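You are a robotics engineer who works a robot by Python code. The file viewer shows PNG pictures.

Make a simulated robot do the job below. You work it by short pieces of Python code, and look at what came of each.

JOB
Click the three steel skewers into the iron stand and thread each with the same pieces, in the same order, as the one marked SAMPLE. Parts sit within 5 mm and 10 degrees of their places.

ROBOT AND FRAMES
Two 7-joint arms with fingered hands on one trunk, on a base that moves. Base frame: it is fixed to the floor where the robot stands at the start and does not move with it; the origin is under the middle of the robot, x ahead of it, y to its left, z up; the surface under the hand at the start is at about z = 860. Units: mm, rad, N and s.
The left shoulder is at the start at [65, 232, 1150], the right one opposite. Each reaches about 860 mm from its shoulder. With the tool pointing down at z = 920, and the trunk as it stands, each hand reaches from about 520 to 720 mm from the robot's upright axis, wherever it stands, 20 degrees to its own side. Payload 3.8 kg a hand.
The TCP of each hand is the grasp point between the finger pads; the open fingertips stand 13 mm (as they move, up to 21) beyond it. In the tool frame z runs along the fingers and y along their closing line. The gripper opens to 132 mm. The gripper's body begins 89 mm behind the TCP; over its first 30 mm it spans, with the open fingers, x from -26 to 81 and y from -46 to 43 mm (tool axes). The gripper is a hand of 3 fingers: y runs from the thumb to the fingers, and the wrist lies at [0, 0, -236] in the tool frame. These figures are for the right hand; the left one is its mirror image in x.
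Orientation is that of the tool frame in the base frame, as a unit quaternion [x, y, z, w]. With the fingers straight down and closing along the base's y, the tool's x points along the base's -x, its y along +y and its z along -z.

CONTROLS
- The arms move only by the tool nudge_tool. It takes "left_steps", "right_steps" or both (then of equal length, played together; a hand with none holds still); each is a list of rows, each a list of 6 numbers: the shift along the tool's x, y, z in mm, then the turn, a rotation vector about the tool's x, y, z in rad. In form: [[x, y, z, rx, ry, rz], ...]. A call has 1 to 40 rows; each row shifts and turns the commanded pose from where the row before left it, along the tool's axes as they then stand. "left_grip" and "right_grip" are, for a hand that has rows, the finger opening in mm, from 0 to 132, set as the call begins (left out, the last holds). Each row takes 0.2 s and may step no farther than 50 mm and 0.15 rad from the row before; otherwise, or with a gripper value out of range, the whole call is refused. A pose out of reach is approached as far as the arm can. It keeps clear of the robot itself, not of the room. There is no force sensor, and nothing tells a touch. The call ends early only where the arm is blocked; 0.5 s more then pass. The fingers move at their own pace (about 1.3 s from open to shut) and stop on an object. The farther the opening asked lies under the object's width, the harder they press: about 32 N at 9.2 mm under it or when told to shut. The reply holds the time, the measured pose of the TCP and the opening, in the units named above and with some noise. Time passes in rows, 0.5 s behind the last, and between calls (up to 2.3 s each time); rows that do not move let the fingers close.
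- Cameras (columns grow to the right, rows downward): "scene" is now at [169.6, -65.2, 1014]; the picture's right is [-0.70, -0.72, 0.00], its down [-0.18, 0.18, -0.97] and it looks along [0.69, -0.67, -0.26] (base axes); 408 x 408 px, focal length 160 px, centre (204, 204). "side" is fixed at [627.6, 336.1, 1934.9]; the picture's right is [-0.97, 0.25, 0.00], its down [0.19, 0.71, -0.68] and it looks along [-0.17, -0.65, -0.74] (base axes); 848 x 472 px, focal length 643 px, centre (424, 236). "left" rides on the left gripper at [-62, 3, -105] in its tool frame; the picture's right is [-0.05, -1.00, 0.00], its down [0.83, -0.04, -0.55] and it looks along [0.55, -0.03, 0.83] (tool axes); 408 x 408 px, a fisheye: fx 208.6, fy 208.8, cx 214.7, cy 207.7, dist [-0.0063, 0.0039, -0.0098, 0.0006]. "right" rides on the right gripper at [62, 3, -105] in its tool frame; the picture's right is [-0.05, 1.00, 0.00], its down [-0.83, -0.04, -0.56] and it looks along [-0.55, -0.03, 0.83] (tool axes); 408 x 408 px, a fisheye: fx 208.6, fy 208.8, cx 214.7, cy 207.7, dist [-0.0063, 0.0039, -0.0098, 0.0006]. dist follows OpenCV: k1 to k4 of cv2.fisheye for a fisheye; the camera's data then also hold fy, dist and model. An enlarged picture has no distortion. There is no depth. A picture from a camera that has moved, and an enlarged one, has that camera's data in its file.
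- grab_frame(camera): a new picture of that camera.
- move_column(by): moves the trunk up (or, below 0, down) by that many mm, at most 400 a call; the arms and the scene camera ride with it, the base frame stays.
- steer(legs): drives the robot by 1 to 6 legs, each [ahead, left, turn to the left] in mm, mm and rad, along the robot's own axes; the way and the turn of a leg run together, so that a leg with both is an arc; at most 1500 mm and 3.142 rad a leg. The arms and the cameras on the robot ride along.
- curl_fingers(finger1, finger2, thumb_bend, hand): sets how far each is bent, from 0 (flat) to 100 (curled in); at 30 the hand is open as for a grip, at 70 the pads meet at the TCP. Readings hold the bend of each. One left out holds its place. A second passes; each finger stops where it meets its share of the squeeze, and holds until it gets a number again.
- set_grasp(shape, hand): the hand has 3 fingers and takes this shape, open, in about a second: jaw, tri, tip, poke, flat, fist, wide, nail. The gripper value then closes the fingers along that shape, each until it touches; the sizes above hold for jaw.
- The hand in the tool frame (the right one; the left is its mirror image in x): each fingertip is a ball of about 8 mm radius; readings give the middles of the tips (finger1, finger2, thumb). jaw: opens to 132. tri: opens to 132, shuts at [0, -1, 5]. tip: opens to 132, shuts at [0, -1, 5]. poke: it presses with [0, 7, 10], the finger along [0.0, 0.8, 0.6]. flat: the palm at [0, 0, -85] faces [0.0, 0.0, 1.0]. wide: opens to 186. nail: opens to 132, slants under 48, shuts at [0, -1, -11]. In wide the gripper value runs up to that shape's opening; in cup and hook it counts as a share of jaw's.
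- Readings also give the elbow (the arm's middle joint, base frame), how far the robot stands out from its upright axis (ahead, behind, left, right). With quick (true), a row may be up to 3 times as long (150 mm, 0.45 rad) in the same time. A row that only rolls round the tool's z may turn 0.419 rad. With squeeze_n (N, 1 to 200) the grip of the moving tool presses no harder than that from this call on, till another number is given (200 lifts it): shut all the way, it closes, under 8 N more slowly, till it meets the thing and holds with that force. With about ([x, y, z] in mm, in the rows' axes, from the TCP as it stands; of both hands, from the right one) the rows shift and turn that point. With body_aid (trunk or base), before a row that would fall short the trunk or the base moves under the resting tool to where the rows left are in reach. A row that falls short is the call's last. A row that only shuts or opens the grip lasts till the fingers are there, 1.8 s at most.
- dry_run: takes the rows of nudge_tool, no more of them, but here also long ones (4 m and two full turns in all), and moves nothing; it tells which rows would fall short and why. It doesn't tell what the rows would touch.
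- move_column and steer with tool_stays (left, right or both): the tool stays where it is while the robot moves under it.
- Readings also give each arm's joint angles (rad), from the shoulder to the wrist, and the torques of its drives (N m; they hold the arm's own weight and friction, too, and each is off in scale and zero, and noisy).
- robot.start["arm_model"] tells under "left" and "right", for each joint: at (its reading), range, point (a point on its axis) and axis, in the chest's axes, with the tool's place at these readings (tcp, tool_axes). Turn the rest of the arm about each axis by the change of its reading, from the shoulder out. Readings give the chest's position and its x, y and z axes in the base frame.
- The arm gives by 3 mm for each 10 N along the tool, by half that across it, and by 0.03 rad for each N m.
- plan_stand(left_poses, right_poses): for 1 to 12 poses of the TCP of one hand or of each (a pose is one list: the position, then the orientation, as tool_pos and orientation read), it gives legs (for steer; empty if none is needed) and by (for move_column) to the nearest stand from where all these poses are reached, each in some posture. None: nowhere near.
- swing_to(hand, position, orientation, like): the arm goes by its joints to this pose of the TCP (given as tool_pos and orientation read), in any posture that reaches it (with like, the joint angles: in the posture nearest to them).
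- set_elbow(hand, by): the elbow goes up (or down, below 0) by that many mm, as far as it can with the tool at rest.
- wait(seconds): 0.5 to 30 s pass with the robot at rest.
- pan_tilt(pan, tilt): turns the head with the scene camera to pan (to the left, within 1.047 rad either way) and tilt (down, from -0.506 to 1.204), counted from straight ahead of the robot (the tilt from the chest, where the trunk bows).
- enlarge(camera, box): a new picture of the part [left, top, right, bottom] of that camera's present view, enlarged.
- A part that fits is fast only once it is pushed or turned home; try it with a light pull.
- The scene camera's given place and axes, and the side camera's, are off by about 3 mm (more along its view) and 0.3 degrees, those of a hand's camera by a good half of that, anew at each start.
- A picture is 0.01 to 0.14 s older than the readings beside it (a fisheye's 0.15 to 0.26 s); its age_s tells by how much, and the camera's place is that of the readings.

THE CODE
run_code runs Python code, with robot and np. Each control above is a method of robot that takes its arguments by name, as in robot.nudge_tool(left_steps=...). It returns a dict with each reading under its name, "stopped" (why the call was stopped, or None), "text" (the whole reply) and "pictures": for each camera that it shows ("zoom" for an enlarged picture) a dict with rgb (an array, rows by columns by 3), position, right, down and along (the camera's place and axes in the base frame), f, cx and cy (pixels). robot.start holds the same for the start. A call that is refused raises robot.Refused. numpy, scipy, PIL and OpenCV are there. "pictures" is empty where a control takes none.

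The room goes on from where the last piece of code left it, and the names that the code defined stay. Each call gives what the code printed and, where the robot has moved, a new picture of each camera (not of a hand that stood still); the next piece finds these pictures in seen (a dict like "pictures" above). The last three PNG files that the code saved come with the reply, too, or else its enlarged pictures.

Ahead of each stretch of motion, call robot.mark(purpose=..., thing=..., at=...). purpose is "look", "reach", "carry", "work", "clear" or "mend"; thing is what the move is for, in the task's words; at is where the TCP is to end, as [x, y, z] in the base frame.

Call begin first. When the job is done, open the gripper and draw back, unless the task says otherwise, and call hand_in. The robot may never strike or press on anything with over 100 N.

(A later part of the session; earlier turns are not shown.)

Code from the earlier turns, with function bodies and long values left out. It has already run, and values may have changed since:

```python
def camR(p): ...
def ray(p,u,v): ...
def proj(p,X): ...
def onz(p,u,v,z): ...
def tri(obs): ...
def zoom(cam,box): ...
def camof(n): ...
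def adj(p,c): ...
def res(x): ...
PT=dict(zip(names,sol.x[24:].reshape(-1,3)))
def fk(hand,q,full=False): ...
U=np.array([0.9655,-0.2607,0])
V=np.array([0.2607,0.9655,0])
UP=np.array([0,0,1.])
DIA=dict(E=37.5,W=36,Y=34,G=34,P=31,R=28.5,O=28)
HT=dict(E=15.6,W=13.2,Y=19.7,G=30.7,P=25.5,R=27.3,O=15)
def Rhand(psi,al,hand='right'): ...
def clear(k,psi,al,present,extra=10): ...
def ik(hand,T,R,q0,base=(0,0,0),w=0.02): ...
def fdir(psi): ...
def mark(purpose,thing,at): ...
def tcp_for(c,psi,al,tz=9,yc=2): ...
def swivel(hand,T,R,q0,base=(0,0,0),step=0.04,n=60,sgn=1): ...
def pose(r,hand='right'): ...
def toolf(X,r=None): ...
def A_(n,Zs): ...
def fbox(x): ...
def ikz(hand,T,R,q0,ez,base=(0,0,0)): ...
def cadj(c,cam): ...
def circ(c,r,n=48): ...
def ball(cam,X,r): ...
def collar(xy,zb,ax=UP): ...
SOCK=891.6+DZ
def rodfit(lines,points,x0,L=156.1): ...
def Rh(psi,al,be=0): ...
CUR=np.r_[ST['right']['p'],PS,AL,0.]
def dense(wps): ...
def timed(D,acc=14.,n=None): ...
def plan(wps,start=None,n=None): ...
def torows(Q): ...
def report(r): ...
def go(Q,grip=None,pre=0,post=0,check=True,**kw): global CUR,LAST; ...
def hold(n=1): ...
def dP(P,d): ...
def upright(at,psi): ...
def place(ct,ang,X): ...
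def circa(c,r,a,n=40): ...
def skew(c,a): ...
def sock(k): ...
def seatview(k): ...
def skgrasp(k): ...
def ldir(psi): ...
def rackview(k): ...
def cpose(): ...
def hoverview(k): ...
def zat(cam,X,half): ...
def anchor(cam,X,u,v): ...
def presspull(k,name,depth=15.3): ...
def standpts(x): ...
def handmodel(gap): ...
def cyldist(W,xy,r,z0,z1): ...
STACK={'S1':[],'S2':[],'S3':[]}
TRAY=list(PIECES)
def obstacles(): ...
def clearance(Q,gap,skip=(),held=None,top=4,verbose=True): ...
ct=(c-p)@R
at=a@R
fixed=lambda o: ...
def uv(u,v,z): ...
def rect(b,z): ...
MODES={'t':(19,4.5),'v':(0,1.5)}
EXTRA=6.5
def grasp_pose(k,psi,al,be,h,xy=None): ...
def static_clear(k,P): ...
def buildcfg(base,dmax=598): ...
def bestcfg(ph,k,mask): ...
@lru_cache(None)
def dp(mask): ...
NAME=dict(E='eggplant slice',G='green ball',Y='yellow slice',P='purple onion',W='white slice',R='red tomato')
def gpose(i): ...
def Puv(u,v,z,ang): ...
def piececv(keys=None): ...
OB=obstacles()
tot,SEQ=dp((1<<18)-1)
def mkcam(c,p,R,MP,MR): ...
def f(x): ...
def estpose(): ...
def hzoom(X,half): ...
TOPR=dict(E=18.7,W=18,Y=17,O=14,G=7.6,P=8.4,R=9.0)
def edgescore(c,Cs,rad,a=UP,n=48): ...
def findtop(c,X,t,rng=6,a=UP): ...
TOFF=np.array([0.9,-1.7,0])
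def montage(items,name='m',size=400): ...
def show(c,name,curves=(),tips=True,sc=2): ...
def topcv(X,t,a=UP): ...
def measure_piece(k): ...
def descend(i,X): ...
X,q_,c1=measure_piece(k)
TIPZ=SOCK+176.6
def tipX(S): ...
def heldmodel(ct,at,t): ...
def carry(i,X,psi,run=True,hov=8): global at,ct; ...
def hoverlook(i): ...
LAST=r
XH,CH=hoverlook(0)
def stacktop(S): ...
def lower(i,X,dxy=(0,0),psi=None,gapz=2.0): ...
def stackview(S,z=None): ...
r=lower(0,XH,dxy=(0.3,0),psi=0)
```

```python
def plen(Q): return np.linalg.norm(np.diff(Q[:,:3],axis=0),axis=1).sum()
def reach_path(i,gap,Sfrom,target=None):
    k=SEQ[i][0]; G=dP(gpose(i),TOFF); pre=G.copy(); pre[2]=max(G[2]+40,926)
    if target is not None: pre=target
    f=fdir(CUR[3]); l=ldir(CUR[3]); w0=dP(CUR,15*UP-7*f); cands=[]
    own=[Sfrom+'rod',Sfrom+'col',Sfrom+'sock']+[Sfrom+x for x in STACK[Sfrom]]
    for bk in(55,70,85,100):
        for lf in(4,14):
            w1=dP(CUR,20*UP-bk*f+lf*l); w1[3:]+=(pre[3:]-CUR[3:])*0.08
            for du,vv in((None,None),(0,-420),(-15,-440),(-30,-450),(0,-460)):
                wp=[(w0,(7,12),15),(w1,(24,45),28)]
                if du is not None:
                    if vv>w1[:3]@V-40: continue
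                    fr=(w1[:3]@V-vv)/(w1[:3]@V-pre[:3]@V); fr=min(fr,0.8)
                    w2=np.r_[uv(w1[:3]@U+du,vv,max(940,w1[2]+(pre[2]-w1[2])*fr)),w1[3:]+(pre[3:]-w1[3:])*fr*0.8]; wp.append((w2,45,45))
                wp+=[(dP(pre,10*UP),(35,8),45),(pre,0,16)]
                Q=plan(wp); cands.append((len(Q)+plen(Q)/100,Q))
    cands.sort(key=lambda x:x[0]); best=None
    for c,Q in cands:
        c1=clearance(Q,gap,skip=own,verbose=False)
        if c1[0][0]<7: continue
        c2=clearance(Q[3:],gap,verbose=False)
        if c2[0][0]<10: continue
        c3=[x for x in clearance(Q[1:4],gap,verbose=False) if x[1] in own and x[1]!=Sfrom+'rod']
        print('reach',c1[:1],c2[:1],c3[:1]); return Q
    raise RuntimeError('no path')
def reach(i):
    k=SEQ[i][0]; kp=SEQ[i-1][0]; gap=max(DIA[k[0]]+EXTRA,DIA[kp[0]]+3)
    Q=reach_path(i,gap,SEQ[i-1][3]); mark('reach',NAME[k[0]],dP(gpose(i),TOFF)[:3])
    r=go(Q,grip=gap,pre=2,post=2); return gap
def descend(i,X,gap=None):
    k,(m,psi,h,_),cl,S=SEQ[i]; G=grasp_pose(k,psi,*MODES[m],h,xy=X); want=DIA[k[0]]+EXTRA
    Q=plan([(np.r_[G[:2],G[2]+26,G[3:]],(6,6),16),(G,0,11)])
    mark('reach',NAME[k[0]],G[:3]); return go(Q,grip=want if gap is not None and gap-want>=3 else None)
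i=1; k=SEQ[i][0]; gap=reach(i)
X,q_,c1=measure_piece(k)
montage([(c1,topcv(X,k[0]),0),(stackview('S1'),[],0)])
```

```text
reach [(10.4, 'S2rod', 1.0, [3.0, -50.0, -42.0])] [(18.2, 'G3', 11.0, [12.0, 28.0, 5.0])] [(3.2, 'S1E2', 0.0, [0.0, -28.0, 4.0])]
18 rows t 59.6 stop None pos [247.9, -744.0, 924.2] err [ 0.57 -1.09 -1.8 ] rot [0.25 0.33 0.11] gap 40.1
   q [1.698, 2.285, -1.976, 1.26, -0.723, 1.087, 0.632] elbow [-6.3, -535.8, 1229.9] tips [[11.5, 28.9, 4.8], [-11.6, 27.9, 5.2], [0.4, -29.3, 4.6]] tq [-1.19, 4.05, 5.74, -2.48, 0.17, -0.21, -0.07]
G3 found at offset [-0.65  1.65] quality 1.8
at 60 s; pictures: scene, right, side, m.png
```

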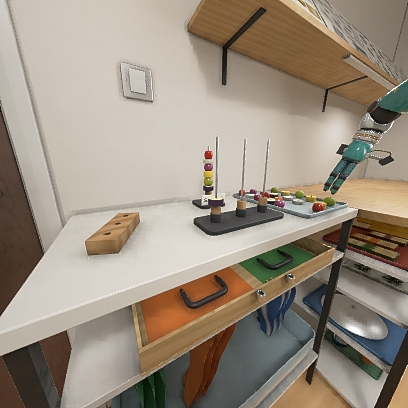

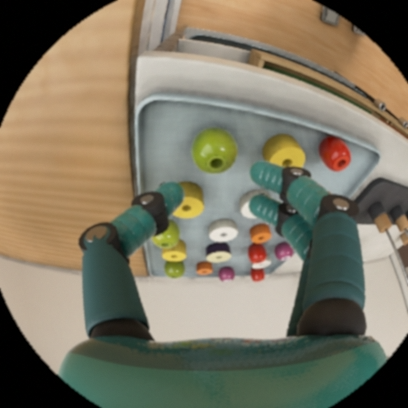

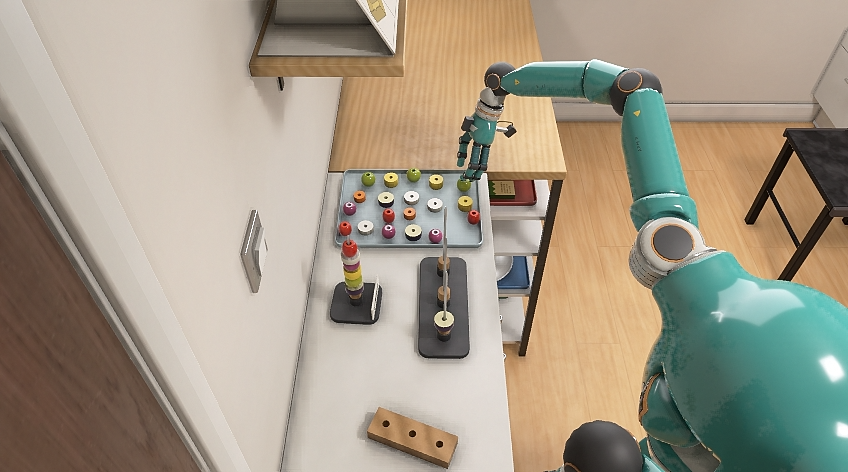

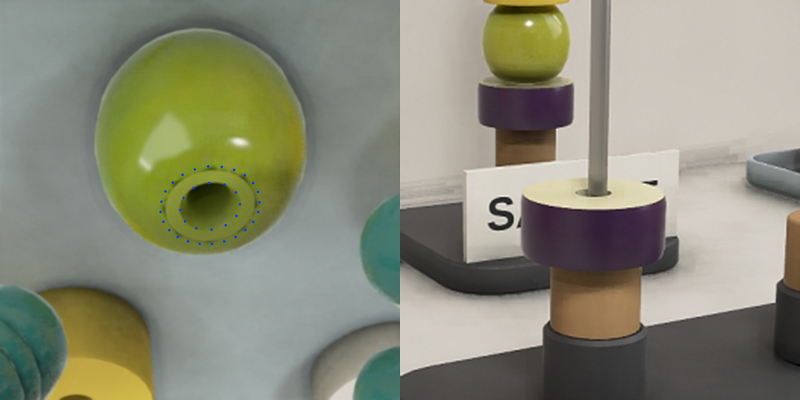

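```python
TOPR['G']=7.2
def grab(i,X,gap):
    k=SEQ[i][0]; r=descend(i,X,gap)
    assert abs(r['right_tool_pos'][2]-CUR[2])<3.5,'blocked?'
    r=go(hold(),grip=0,squeeze_n=8)
    tp=np.array(r['right_fingertips']); span=tp[:2,1].mean()-tp[2,1]; rr=DIA[k[0]]/2+8; exp=rr+np.sqrt(rr*rr-144)
    print('span %.1f expected %.1f'%(span,exp)); assert abs(span-exp)<6
    p,R=estpose(); c=hzoom(X,50); X2,q_=findtop(c,X,k[0]); print('in hand shift',(X2-X)[:2],'q %.1f'%q_)
    return (X2 if q_>1.4 else X)+cpose()[0]-p
X2=grab(i,X,gap); r=carry(i,X2,0); XH,CH=hoverlook(i)
```

```text
4 rows t 60.8 stop None pos [248.8, -743.0, 884.6] err [ 2.12 -1.74 -1.14] rot [-0.07  0.34 -0.06] gap 40.1
   q [1.775, 2.25, -2.145, 1.265, -0.679, 0.988, 0.585] elbow [0.9, -539.9, 1221.8] tips [[11.5, 28.9, 4.8], [-11.6, 27.9, 5.2], [0.4, -29.3, 4.6]] tq [-0.58, 2.33, 5.36, -3.08, 0.23, -0.08, -0.1]
1 rows t 61.9 stop None pos [248.5, -743.1, 884.9] err [ 1.82 -1.84 -0.84] rot [-0.07  0.34 -0.06] gap 26.9
   q [1.775, 2.251, -2.143, 1.265, -0.681, 0.988, 0.586] elbow [-0.5, -539.6, 1221.2] tips [[11.7, 22.0, 4.3], [-11.2, 19.7, 5.2], [0.2, -23.0, 3.5]] tq [-0.55, 2.36, 4.75, -2.88, 0.3, -0.17, -0.15]
span 43.9 expected 46.9
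in hand shift [ 0.   -0.85] q 1.8
carry fr 0.60 [(12.4, 'S3rod', 10.2, [-1.0, 1.0, 6.0]), (16.4, 'S2rod', 12.5, [-0.0, -0.0, 5.0])] (21.8, 'S1rod', 14.0, [1.0, 2.0, 5.0]) [(7.4, 'Y3', 0.0, [-12.0, 32.0, -2.0])]
17 rows t 65.7 stop None pos [412.1, -344.0, 1099.0] err [ 1.86 -1.71  0.46] rot [ 0.16 -0.02 -0.04] gap 26.6
   q [1.365, 1.932, -0.525, 2.133, -1.203, 1.491, 2.327] elbow [106.7, -538.4, 1240.4] tips [[12.2, 21.3, 4.9], [-12.4, 19.9, 5.1], [0.2, -21.9, 3.7]] tq [5.48, 7.43, 5.62, -2.8, -0.06, -0.41, -0.17]
held top [0.15 0.65 0.  ] q 1.6  top-tip [ 0.89 -0.03 38.88]
at 66 s; pictures: scene, right, side, m.png
```

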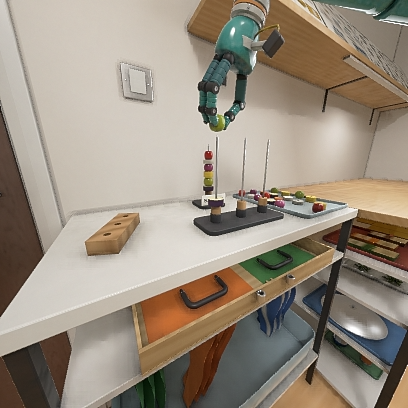

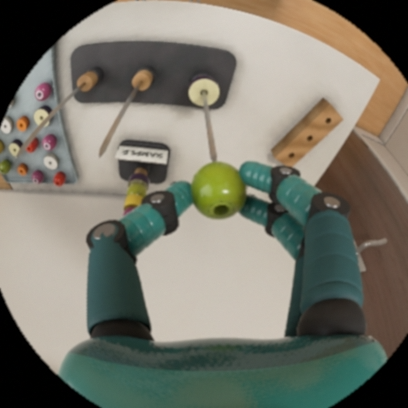

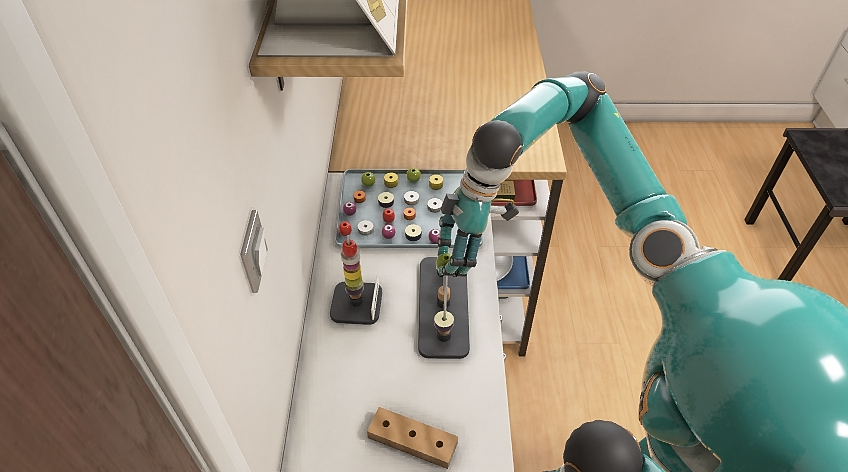

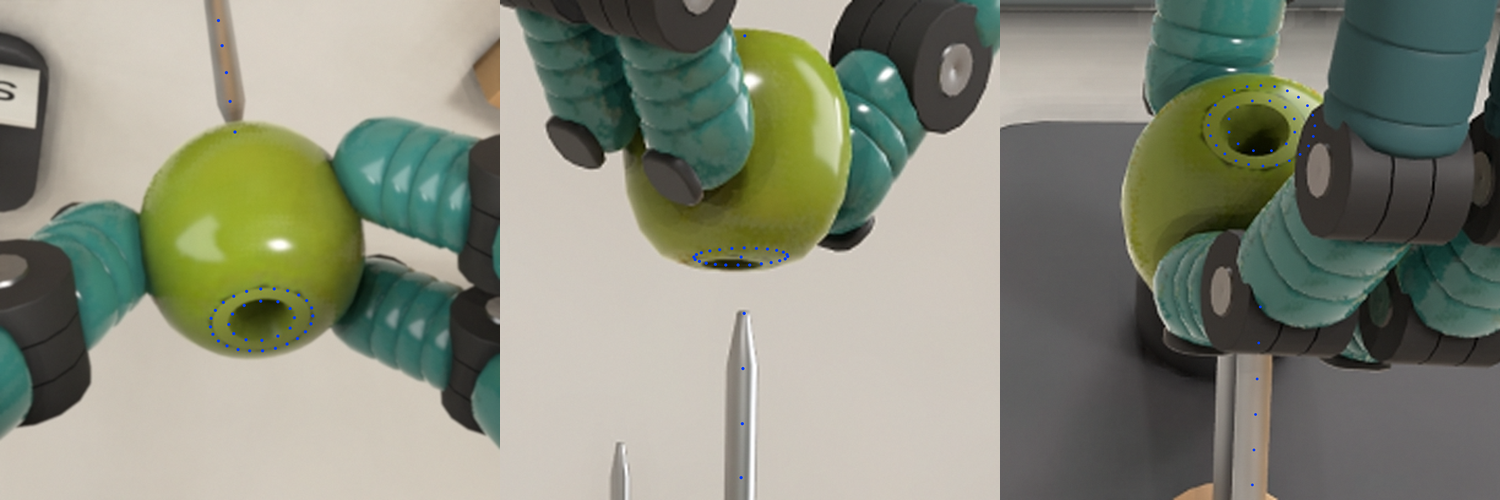

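```python
r=lower(1,XH,dxy=(-0.5,-0.2))
def threaded(i):
    k,cfg,_,S=SEQ[i]; p,R=estpose(); X=np.array([*PT[S][:2],stacktop(S)+2]); c=hzoom(X,55); Xf,q_=findtop(c,X,k[0]); print('on rod: offset',(Xf-X)[:2],'q %.1f'%q_,'z err %.1f'%(LAST['right_tool_pos'][2]-CUR[2]))
    return c,np.linalg.norm((Xf-X)[:2])<4.5 and abs(LAST['right_tool_pos'][2]-CUR[2])<3.5
ca,ok=threaded(1); assert ok
i=2; k=SEQ[i][0]; gap=reach(i)
X,q_,c1=measure_piece(k)
montage([(ca,[],0),(stackview('S1'),[],0),(c1,topcv(X,k[0]),0)])
```

```text
clearance [(10.7, 'S2rod', 5.1, [3.0, -49.0, -42.0]), (44.4, 'S2col', 10.0, [3.0, -37.0, -13.0])]
10 rows t 68.0 stop None pos [410.7, -343.7, 952.1] err [ 1.11 -0.56  0.06] rot [ 0.16 -0.02 -0.04] gap 26.6
   q [1.093, 1.972, -0.75, 2.325, -1.503, 1.038, 2.414] elbow [100.9, -540.5, 1240.1] tips [[12.2, 21.3, 4.9], [-12.4, 19.9, 5.1], [0.2, -21.9, 3.7]] tq [5.09, 9.31, 5.49, -1.64, -0.23, -0.33, -0.1]
on rod: offset [ 0.   -0.35] q 1.6 z err 0.1
reach [(9.1, 'S2rod', 0.9, [3.0, -50.0, -42.0])] [(10.1, 'S3rod', 4.4, [-12.0, 28.0, 5.0])] [(2.2, 'S1G3', 0.2, [-12.0, 28.0, 5.0])]
19 rows t 72.8 stop None pos [309.3, -773.2, 926.2] err [ 1.21 -0.56  0.2 ] rot [ 0.16 -0.02 -0.04] gap 40.6
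   q [1.464, 2.03, -1.88, 0.953, -0.48, 1.133, 0.531] elbow [75.2, -549.3, 1224.4] tips [[12.2, 28.9, 5.6], [-11.5, 27.8, 5.0], [0.4, -28.8, 3.6]] tq [2.17, 9.11, 4.42, -3.68, 0.21, -0.19, -0.08]
Y2 found at offset [-0.3   1.35] quality 3.2
at 73 s; pictures: scene, right, side, m.png
```

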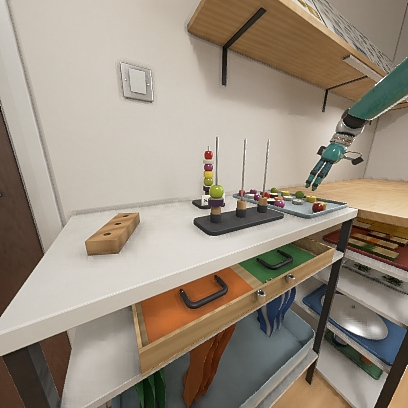

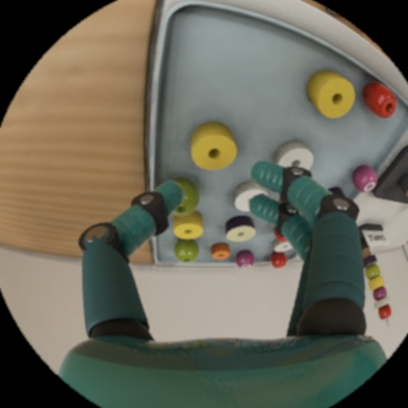

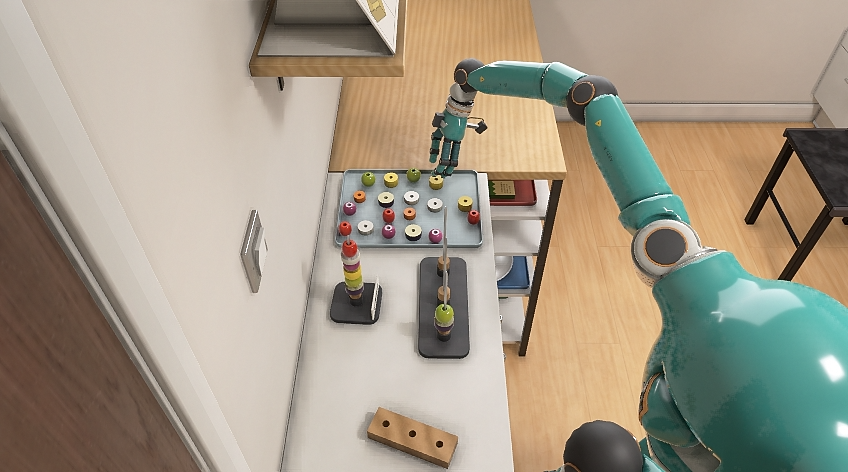

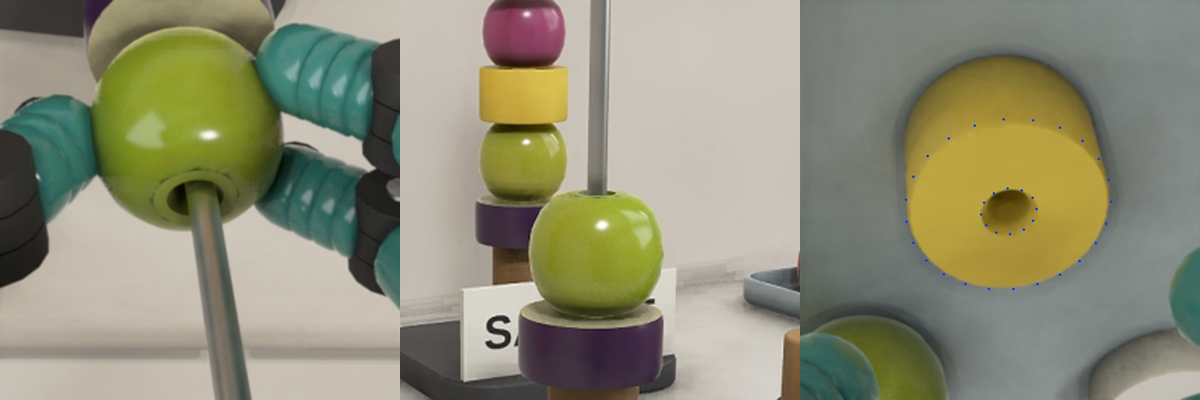

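```python
import inspect
TOFF=np.array([0.6,-0.5,0]); TOPR['Y']=16.8
def reach_path(i,gap,Sfrom,target=None):
    k=SEQ[i][0]; G=dP(gpose(i),TOFF); pre=G.copy(); pre[2]=max(G[2]+40,926)
    if target is not None: pre=target
    f=fdir(CUR[3]); l=ldir(CUR[3]); w0=dP(CUR,15*UP-7*f); cands=[]
    own=[Sfrom+'rod',Sfrom+'col',Sfrom+'sock']+[Sfrom+x for x in STACK[Sfrom]]
    for bk in(55,70,85,100):
        for lf in(4,14,-10):
            w1=dP(CUR,20*UP-bk*f+lf*l); w1[3:]+=(pre[3:]-CUR[3:])*0.08
            for du,vv in((None,None),(0,-420),(-15,-440),(-30,-450),(0,-460),(10,-480)):
                wp=[(w0,(7,12),15),(w1,(24,45),28)]
                if du is not None:
                    if vv>w1[:3]@V-40 or vv<pre[:3]@V+10: continue
                    fr=min((w1[:3]@V-vv)/(w1[:3]@V-pre[:3]@V),0.8)
                    w2=np.r_[uv(w1[:3]@U+du,vv,max(940,w1[2]+(pre[2]-w1[2])*fr)),w1[3:]+(pre[3:]-w1[3:])*fr*0.8]; wp.append((w2,45,45))
                wp+=[(dP(pre,10*UP),(35,8),45),(pre,0,16)]
                Q=plan(wp); cands.append((len(Q)+plen(Q)/100,Q))
    cands.sort(key=lambda x:x[0])
    for c,Q in cands:
        c2=clearance(Q[3:],gap,verbose=False)
        if c2[0][0]<12 or min(x[0] for x in c2 if x[1] not in TRAY)<17: continue
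        c1=clearance(Q[:4],gap,skip=own,verbose=False)
        if c1[0][0]<7: continue
        c3=[x for x in clearance(Q[1:4],gap,verbose=False) if x[1] in own and x[1]!=Sfrom+'rod']
        if c3[0][0]<0.5: continue
        print('reach',[x[:3] for x in (c1[0],c2[0],c3[0])]); return Q
    raise RuntimeError('no path')
def report(r):
    print('t %.1f'%r['time'],'stop',r['stopped'],'err',np.array(r['right_tool_pos'])-CUR[:3],'gap',r['right_finger_gap'],'q',np.round(r['right_joint angles'],1),'elbow',np.round(r['right_elbow']))
X2=grab(i,X,gap); r=carry(i,X2,0); XH,CH=hoverlook(i)
```

```text
5 rows t 74.1 stop None err [0.61 0.49 0.13] gap 40.6 q [ 1.4  2.  -2.   1.  -0.3  1.   0.4] elbow [  88. -550. 1208.]
1 rows t 75.6 stop None err [ 0.61 -1.51 -0.17] gap 28.3 q [ 1.4  2.  -2.   1.  -0.3  1.   0.4] elbow [  88. -550. 1208.]
span 42.2 expected 46.9
in hand shift [-0.65  0.85] q 2.6
carry fr 0.55 [(12.0, 'S3rod', 9.8, [12.0, 25.0, 5.0]), (15.7, 'S2rod', 12.8, [6.0, -3.0, 4.0])] (20.3, 'S1rod', 14.0, [2.0, 9.0, 7.0]) [(19.2, 'W2', 0.0, [-15.0, 39.0, -10.0])]
17 rows t 79.2 stop None err [ 1.29 -0.34 -1.1 ] gap 27.1 q [ 1.3  1.9 -0.5  2.1 -1.2  1.5  2.3] elbow [ 102. -539. 1245.]
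held top [-0.05  0.3   0.  ] q 2.6  top-tip [ 0.47  0.16 27.26]
at 79 s; pictures: scene, right, side, m.png
```

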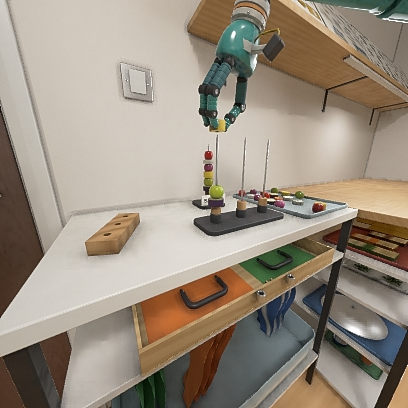

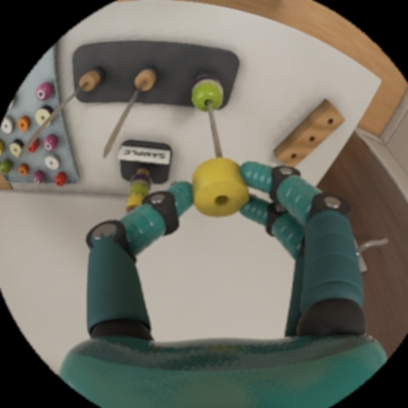

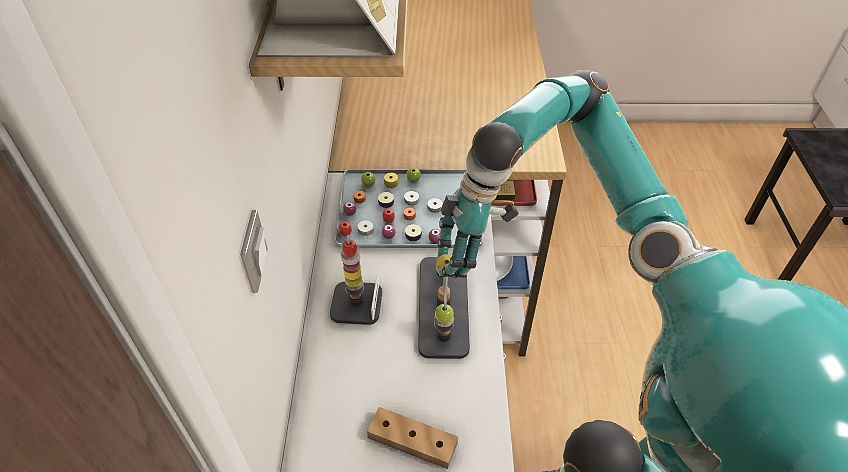

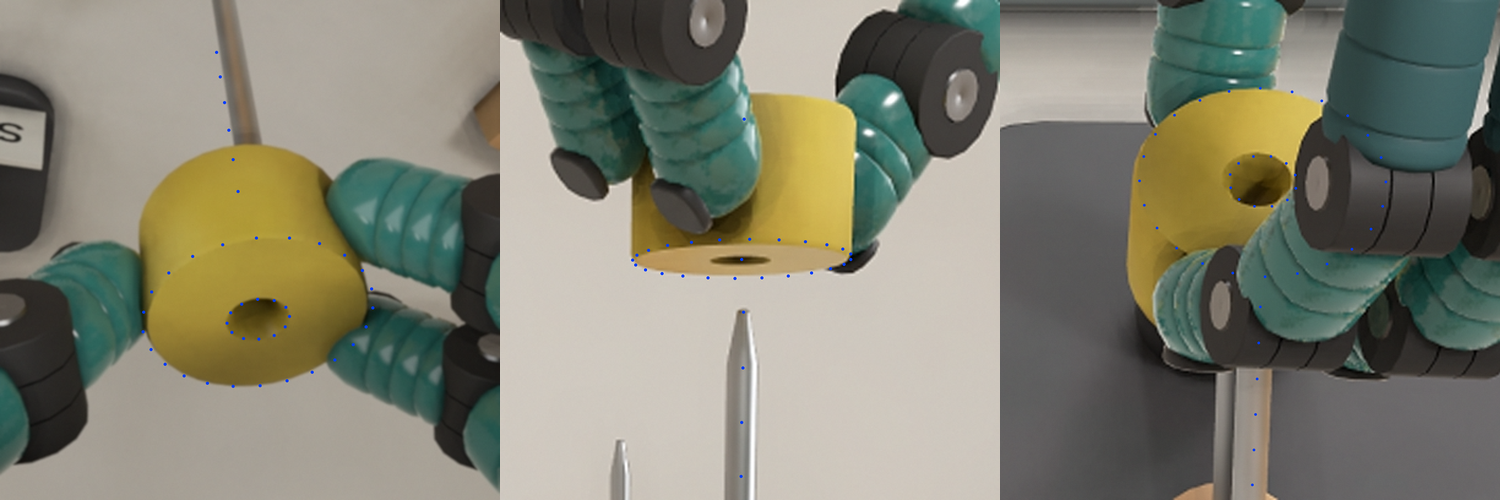

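```python
r=lower(2,XH); ca,ok=threaded(2); assert ok
i=3; k=SEQ[i][0]; gap=reach(i)
X,q_,c1=measure_piece(k)
montage([(ca,[],0),(stackview('S1'),[],0),(c1,topcv(X,k[0]),0)])
```

```text
clearance [(9.8, 'S2rod', 5.2, [3.0, -49.0, -42.0]), (64.5, 'S2col', 9.0, [0.0, -25.0, 4.0])]
9 rows t 81.3 stop None err [1.24 0.26 0.5 ] gap 26.2 q [ 1.1  2.  -0.6  2.3 -1.4  1.1  2.4] elbow [  96. -539. 1245.]
on rod: offset [ 0.45 -0.85] q 2.3 z err 0.5
reach [(7.3, 'S2rod', 1.6), (21.7, 'S3rod', 4.8), (2.9, 'S1Y2', 0.0)]
21 rows t 86.3 stop None err [ 1.9  -0.47 -0.1 ] gap 37.1 q [ 1.3  2.  -1.3  1.6 -1.2  1.3 -0.2] elbow [  85. -544. 1236.]
P3 found at offset [-1.5   0.15] quality 2.2
at 86 s; pictures: scene, right, side, m.png
```

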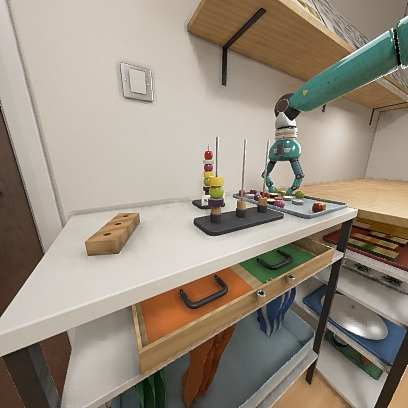

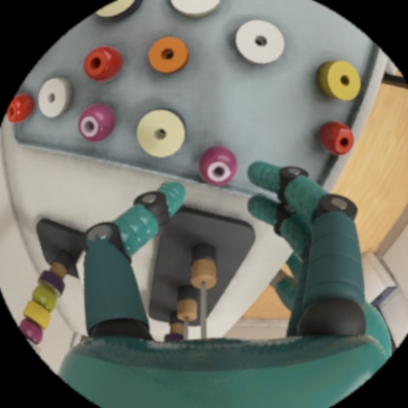

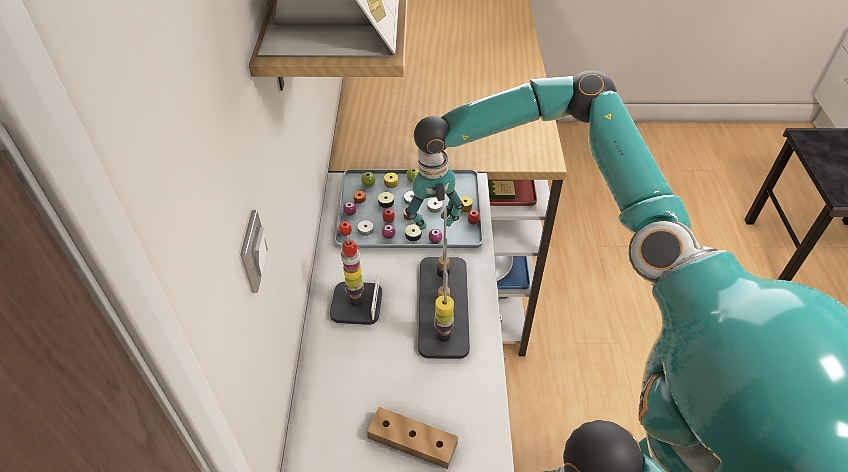

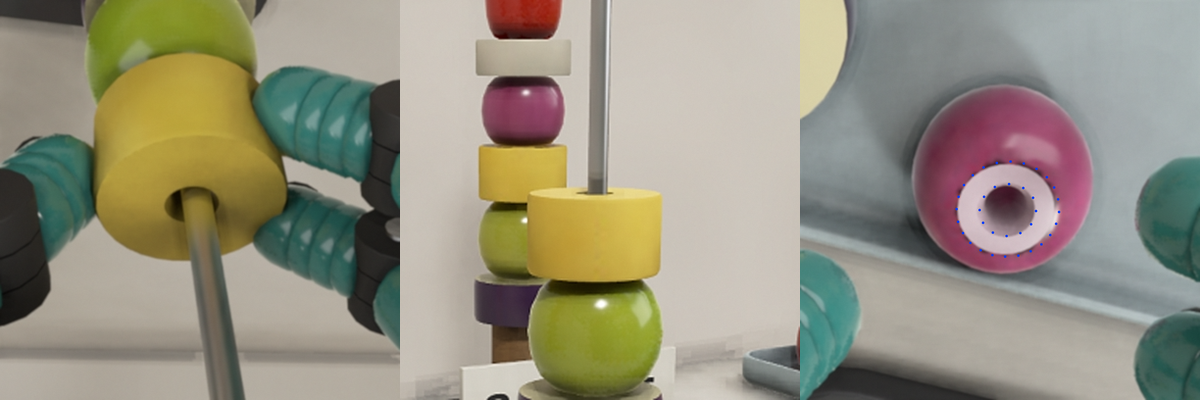

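```python
TOPR['P']=8.1
def lowest_h(i):
    global OB,SEQ
    OB=obstacles(); k,(m,psi,h,d),cl,S=SEQ[i]
    if k[0] in 'GPR':
        for hh in np.arange(HT[k[0]]/2+1,h+0.01,0.5):
            c=min(static_clear(k,grasp_pose(k,psi,*MODES[m],hh)).values())
            if c>=min(4,cl): break
        else: hh=h
        SEQ=list(SEQ); SEQ[i]=(k,(m,psi,float(hh),d),round(c,1),S); print(SEQ[i])
lowest_h(i)
X2=grab(i,X,gap); r=carry(i,X2,0); XH,CH=hoverlook(i)
```

```text
('P3', ('v', 95, 14.75, 473), 4.1, 'S1')
5 rows t 87.8 stop None err [ 1.3   0.28 -0.75] gap 37.1 q [ 1.2  2.  -1.3  1.6 -1.2  1.2 -0.2] elbow [  92. -543. 1229.]
1 rows t 88.9 stop None err [ 1.5   0.08 -0.25] gap 23.6 q [ 1.2  2.  -1.3  1.6 -1.2  1.2 -0.2] elbow [  92. -543. 1229.]
span 40.0 expected 43.7
in hand shift [-0.15 -0.85] q 2.4
carry fr 0.15 [(15.4, 'S3rod', 10.5, [1.0, 5.0, 7.0]), (15.7, 'S2rod', 13.2, [4.0, 2.0, 6.0])] (20.2, 'S1rod', 15.0, [1.0, 5.0, 7.0]) [(6.8, 'E3', 0.0, [0.0, -27.0, -1.0])]
18 rows t 92.8 stop None err [2.27 0.42 0.62] gap 21.9 q [ 1.7  1.6 -0.8  1.9 -1.2  1.9  2.3] elbow [ 197. -523. 1218.]
held top [-0.15  0.5   0.  ] q 2.2  top-tip [ 0.76  0.67 33.75]
at 93 s; pictures: scene, right, side, m.png
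```

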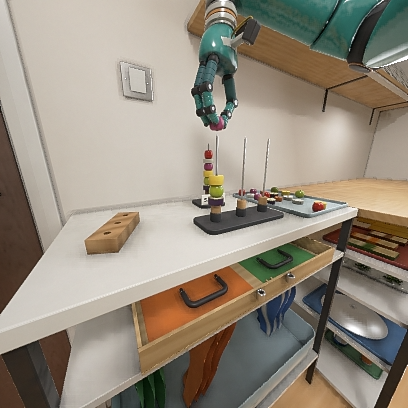

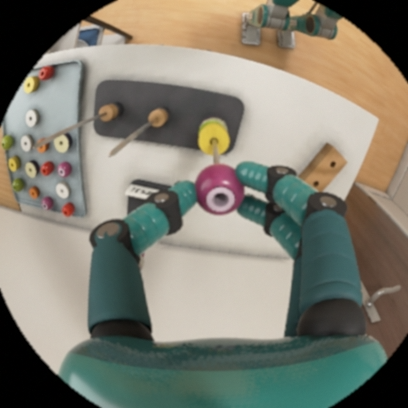

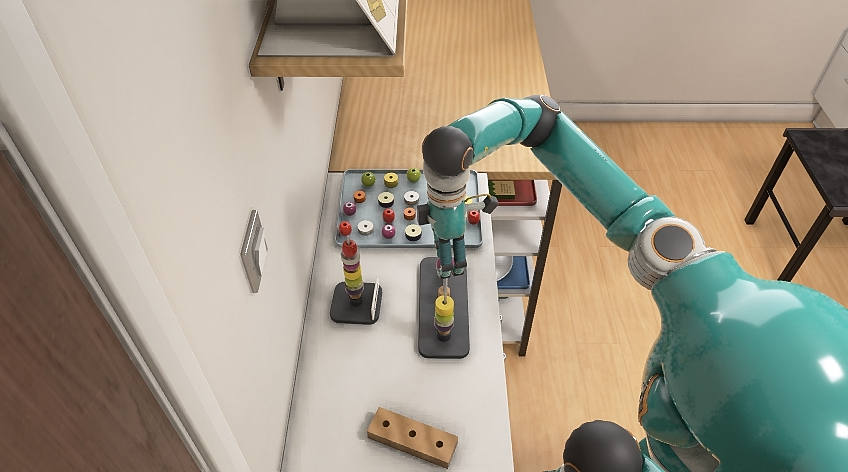

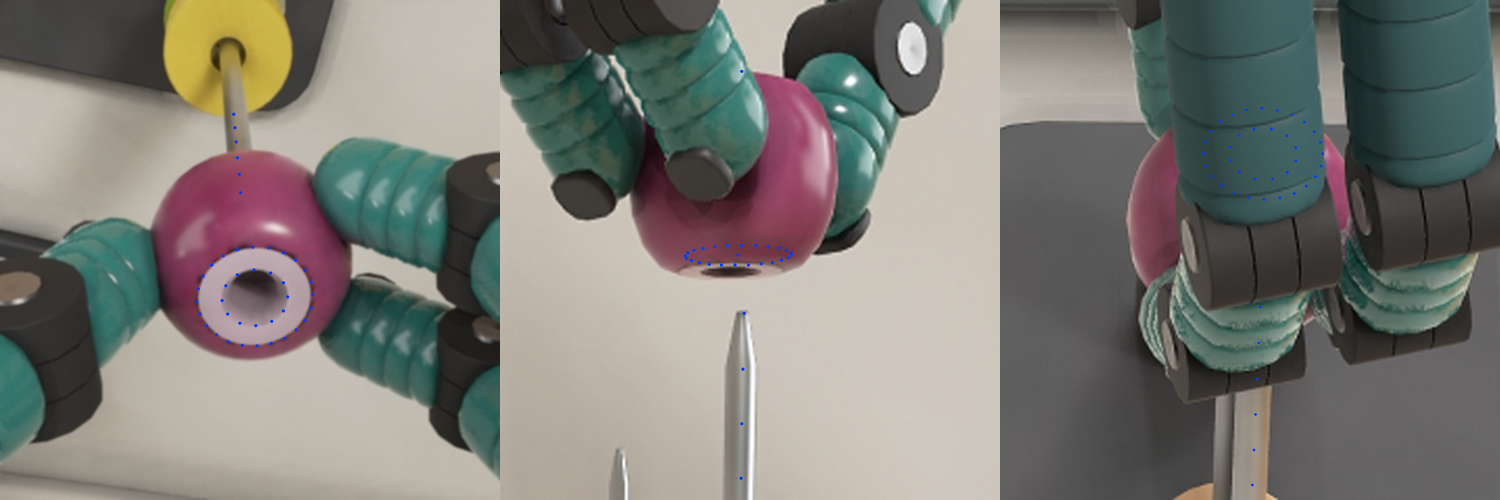

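```python
r=lower(3,XH,dxy=(-1.7,0.5),gapz=4.0); ca,ok=threaded(3); assert ok
i=4; k=SEQ[i][0]; gap=reach(i)
X,q_,c1=measure_piece(k)
montage([(ca,[],0),(stackview('S1'),[],0),(c1,topcv(X,k[0]),0)])
```

```text
clearance [(18.3, 'S2rod', 5.6, [3.0, -48.0, -42.0]), (87.6, 'S2col', 8.0, [0.0, -24.0, 4.0])]
8 rows t 94.8 stop None err [ 1.72 -0.48  0.62] gap 21.9 q [ 1.5  1.7 -0.9  2.  -1.3  1.6  2.3] elbow [ 177. -532. 1201.]
on rod: offset [0.35 0.35] q 2.1 z err 0.6
reach [(11.1, 'S2rod', 2.2), (18.2, 'S2rod', 0.1), (4.8, 'S1P3', 0.2)]
18 rows t 99.4 stop None err [ 1.47  0.04 -0.3 ] gap 41.6 q [ 1.3  2.  -1.4  1.2 -1.   1.3  1.1] elbow [  88. -542. 1230.]
W2 found at offset [-1.5  0.2] quality 2.8
at 99 s; pictures: scene, right, side, m.png
```

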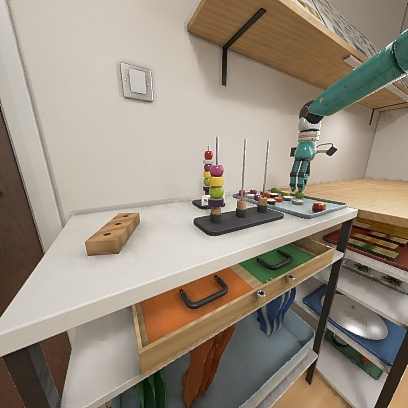

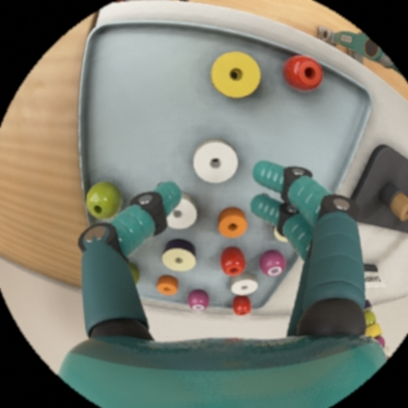

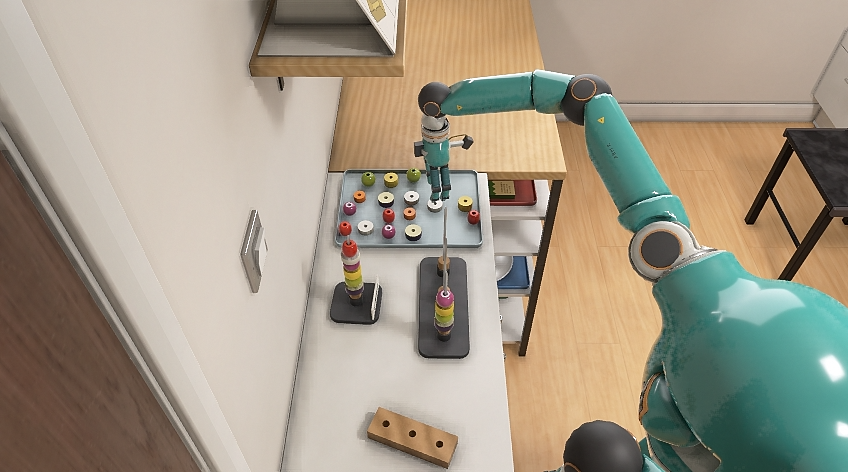

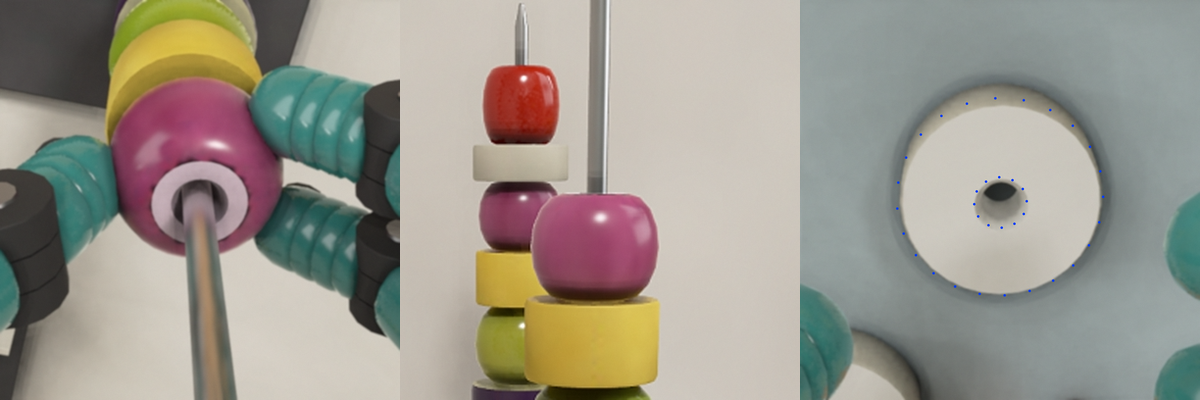

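```python
CUR[:3]+=[1.5,-0.2,0]; TOPR['W']=17.5; ERR=[]
_go=go
def go(Q,**kw):
    r=_go(Q,**kw); ERR.append(np.array(r['right_tool_pos'])-CUR[:3]); return r
def estpose():
    p,R=cpose(); e=np.mean(ERR[-4:],axis=0) if len(ERR)>=2 else np.zeros(3)
    return p+0.7*e*[1,1,0.5],R
def descend(i,X,gap=None):
    k,(m,psi,h,_),cl,S=SEQ[i]; off=(cpose()[0]-estpose()[0])*[1,1,0]; G=grasp_pose(k,psi,*MODES[m],h,xy=X+off); want=DIA[k[0]]+EXTRA
    Q=plan([(np.r_[G[:2],G[2]+26,G[3:]],(6,6),16),(G,0,11)])
    mark('reach',NAME[k[0]],G[:3]); return go(Q,grip=want if gap is not None and gap-want>=3 else None)
def lower(i,X,dxy=(0,0),psi=None,gapz=2.5):
    k,cfg,_,S=SEQ[i]; t=k[0]; p,R=estpose(); off=CUR[:3]-p; c_t=(X-p)@R; T=tipX(S)+[dxy[0],dxy[1],0]+off
    ang=CUR[3:].copy(); a2=ang.copy()
    if psi is not None: a2[0]=psi
    cb=c_t-at*HT[t]
    P1=place(cb,ang,T+3*UP); P2=place(cb,ang,T-9*UP); P3=place(cb,a2,[T[0],T[1],stacktop(S)+gapz+8]); P4=dP(P3,-8*UP)
    Q=plan([(P1,0,7),(P2,0,7),(P3,0,22),(P4,0,8)])
    cl=clearance(Q,DIA[t],skip=[S+'rod',S+'col',S+'sock']+[S+x for x in STACK[S]],top=1); assert cl[0][0]>4
    mark('carry',NAME[t]+' down the skewer',P4[:3]); r=go(Q); STACK[S].append(k); return r
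X,q_,c1=measure_piece(k)
X2=grab(i,X,gap); r=carry(i,X2,0); XH,CH=hoverlook(i)
```

```text
W2 found at offset [-0.15  0.15] quality 3.6
5 rows t 100.8 stop None err [-0.38 -1.21 -0.03] gap 41.6 q [ 1.2  2.  -1.5  1.3 -1.   1.2  1. ] elbow [  97. -546. 1220.]
1 rows t 101.9 stop None err [-0.28 -1.21 -0.03] gap 29.0 q [ 1.2  2.  -1.5  1.3 -1.   1.2  1.1] elbow [  97. -546. 1220.]
span 44.5 expected 49.1
in hand shift [-0.85 -0.3 ] q 2.8
carry fr 0.40 [(14.1, 'S3rod', 8.6, [12.0, 26.0, 5.0]), (15.6, 'S2rod', 11.8, [9.0, -7.0, 7.0])] (17.5, 'S1rod', 13.0, [-12.0, 26.0, 5.0]) [(19.5, 'W1', 0.0, [-3.0, -38.0, -13.0])]
16 rows t 105.4 stop None err [-0.33 -0.35 -1.35] gap 27.9 q [ 1.7  1.6 -0.8  1.9 -1.2  1.9  2.3] elbow [ 193. -522. 1221.]
held top [0.7  0.85 0.  ] q 2.4  top-tip [ 0.47  0.2  21.04]
at 105 s; pictures: scene, right, side, m.png
```

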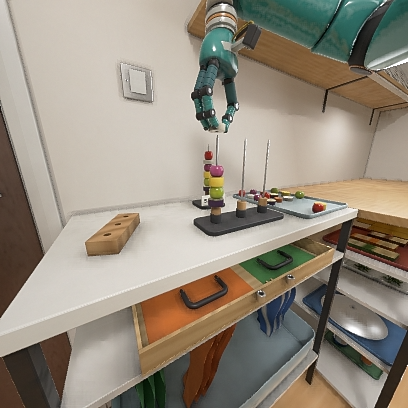

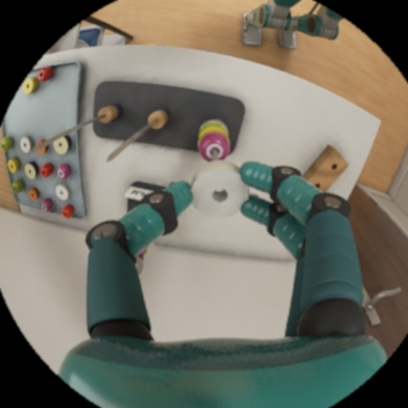

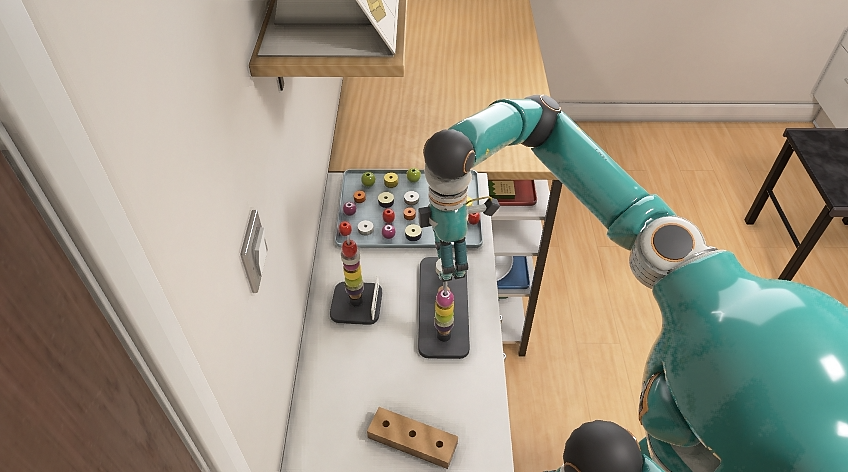

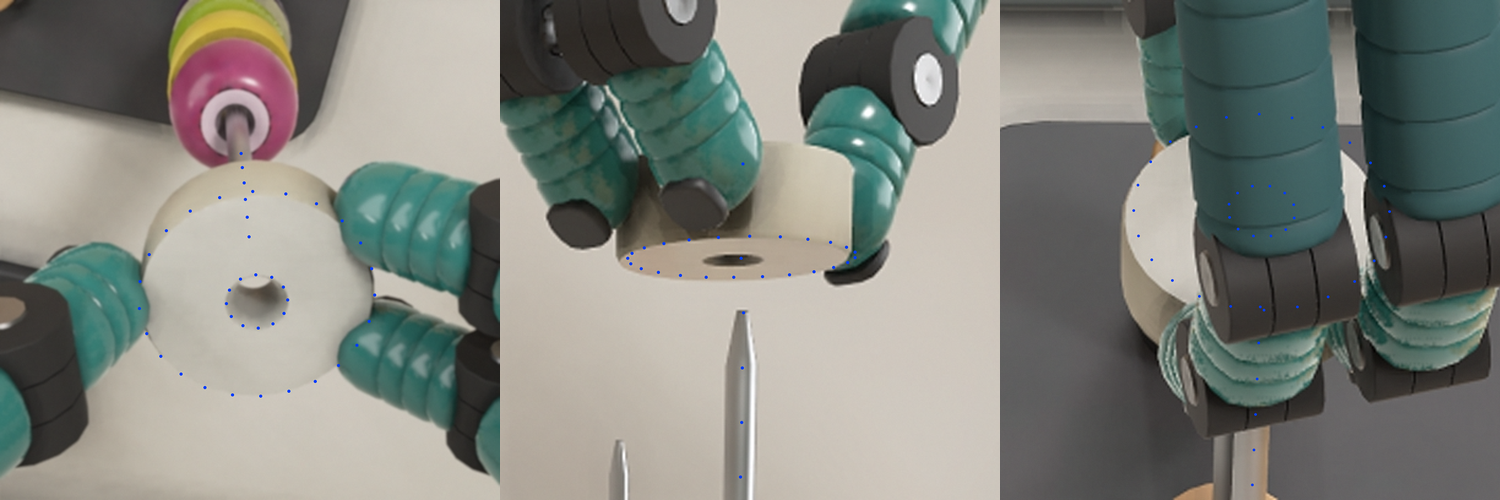

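```python
r=lower(4,XH,dxy=(-1.1,0)); ca,ok=threaded(4); assert ok
i=5; k=SEQ[i][0]; lowest_h(i); gap=reach(i)
X,q_,c1=measure_piece(k)
montage([(ca,[],0),(stackview('S1'),[],0),(c1,topcv(X,k[0]),0)])
```

```text
clearance [(17.4, 'S2rod', 6.0, [3.0, -49.0, -42.0])]
7 rows t 107.1 stop None err [ 1.34 -0.55 -0.65] gap 27.9 q [ 1.5  1.7 -0.9  2.  -1.2  1.7  2.3] elbow [ 180. -532. 1207.]
on rod: offset [-0.5   0.15] q 2.5 z err -0.6
('R2', ('t', 50, 16.65, 498), 4.0, 'S1')
reach [(13.1, 'S2rod', 1.5), (17.9, 'S2rod', 0.2), (3.3, 'S1W2', 0.0)]
16 rows t 111.1 stop None err [ 0.6  -0.49  1.1 ] gap 38.3 q [ 1.7  2.3 -1.8  1.5 -0.8  1.3  0.1] elbow [  -6. -535. 1242.]
R2 found at offset [0.   0.35] quality 2.0
at 111 s; pictures: scene, right, side, m.png
```

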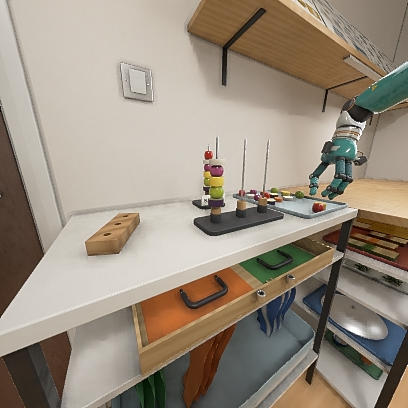

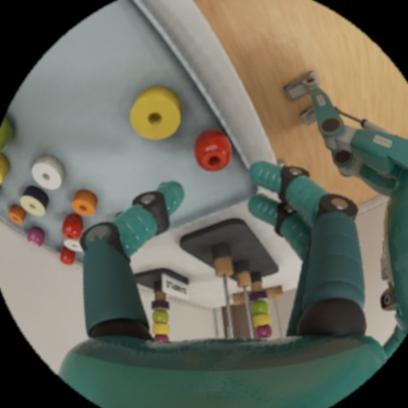

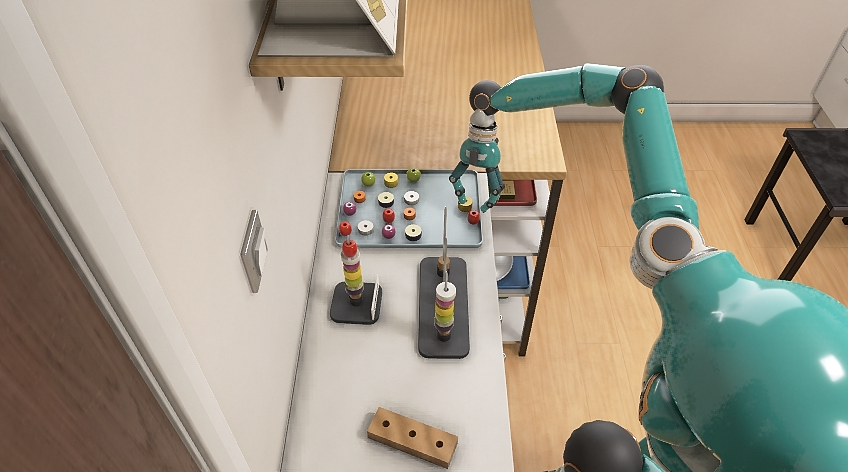

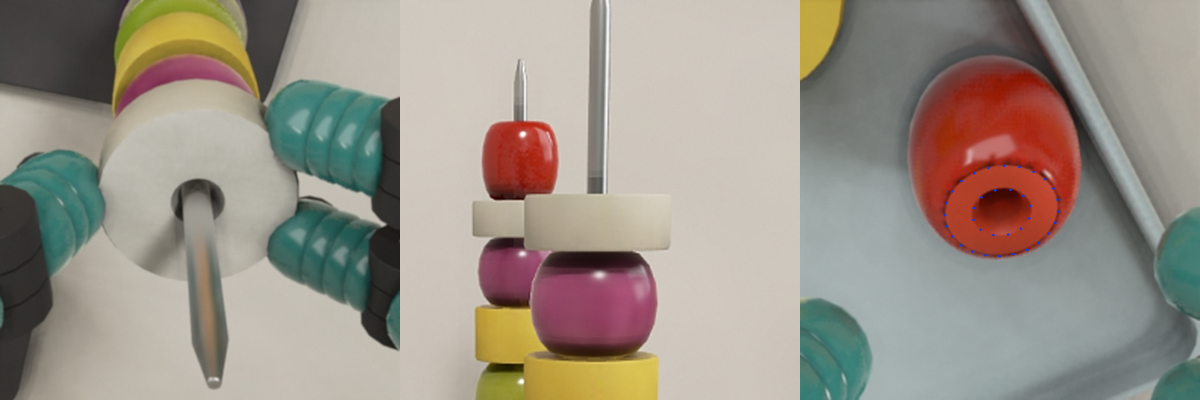

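```python
X2=grab(i,X,gap); r=carry(i,X2,0); XH,CH=hoverlook(i)
```

```text
4 rows t 112.3 stop None err [ 0.03 -0.3   0.71] gap 35.5 q [ 1.6  2.2 -1.9  1.5 -0.7  1.1 -0. ] elbow [  10. -541. 1235.]
1 rows t 113.7 stop None err [-0.07 -1.9   0.81] gap 17.6 q [ 1.6  2.2 -1.9  1.5 -0.7  1.1 -0. ] elbow [   7. -537. 1236.]
span 35.9 expected 41.0
in hand shift [-1.8  -0.15] q 2.0
carry fr 0.55 [(13.6, 'S3rod', 8.5, [0.0, -22.0, 4.0]), (19.0, 'S2rod', 10.5, [2.0, 2.0, 7.0])] (22.4, 'S1rod', 12.0, [2.0, 3.0, 7.0]) [(5.3, 'Y3', 0.0, [3.0, -35.0, -13.0])]
15 rows t 116.9 stop None err [ 0.24 -0.26  0.05] gap 17.5 q [ 1.5  1.9 -0.6  2.1 -1.2  1.5  2.3] elbow [ 107. -540. 1245.]
held top [-0.35 -0.5   0.  ] q 1.8  top-tip [-0.21 -1.02 35.53]
at 117 s; pictures: scene, right, side, m.png
```

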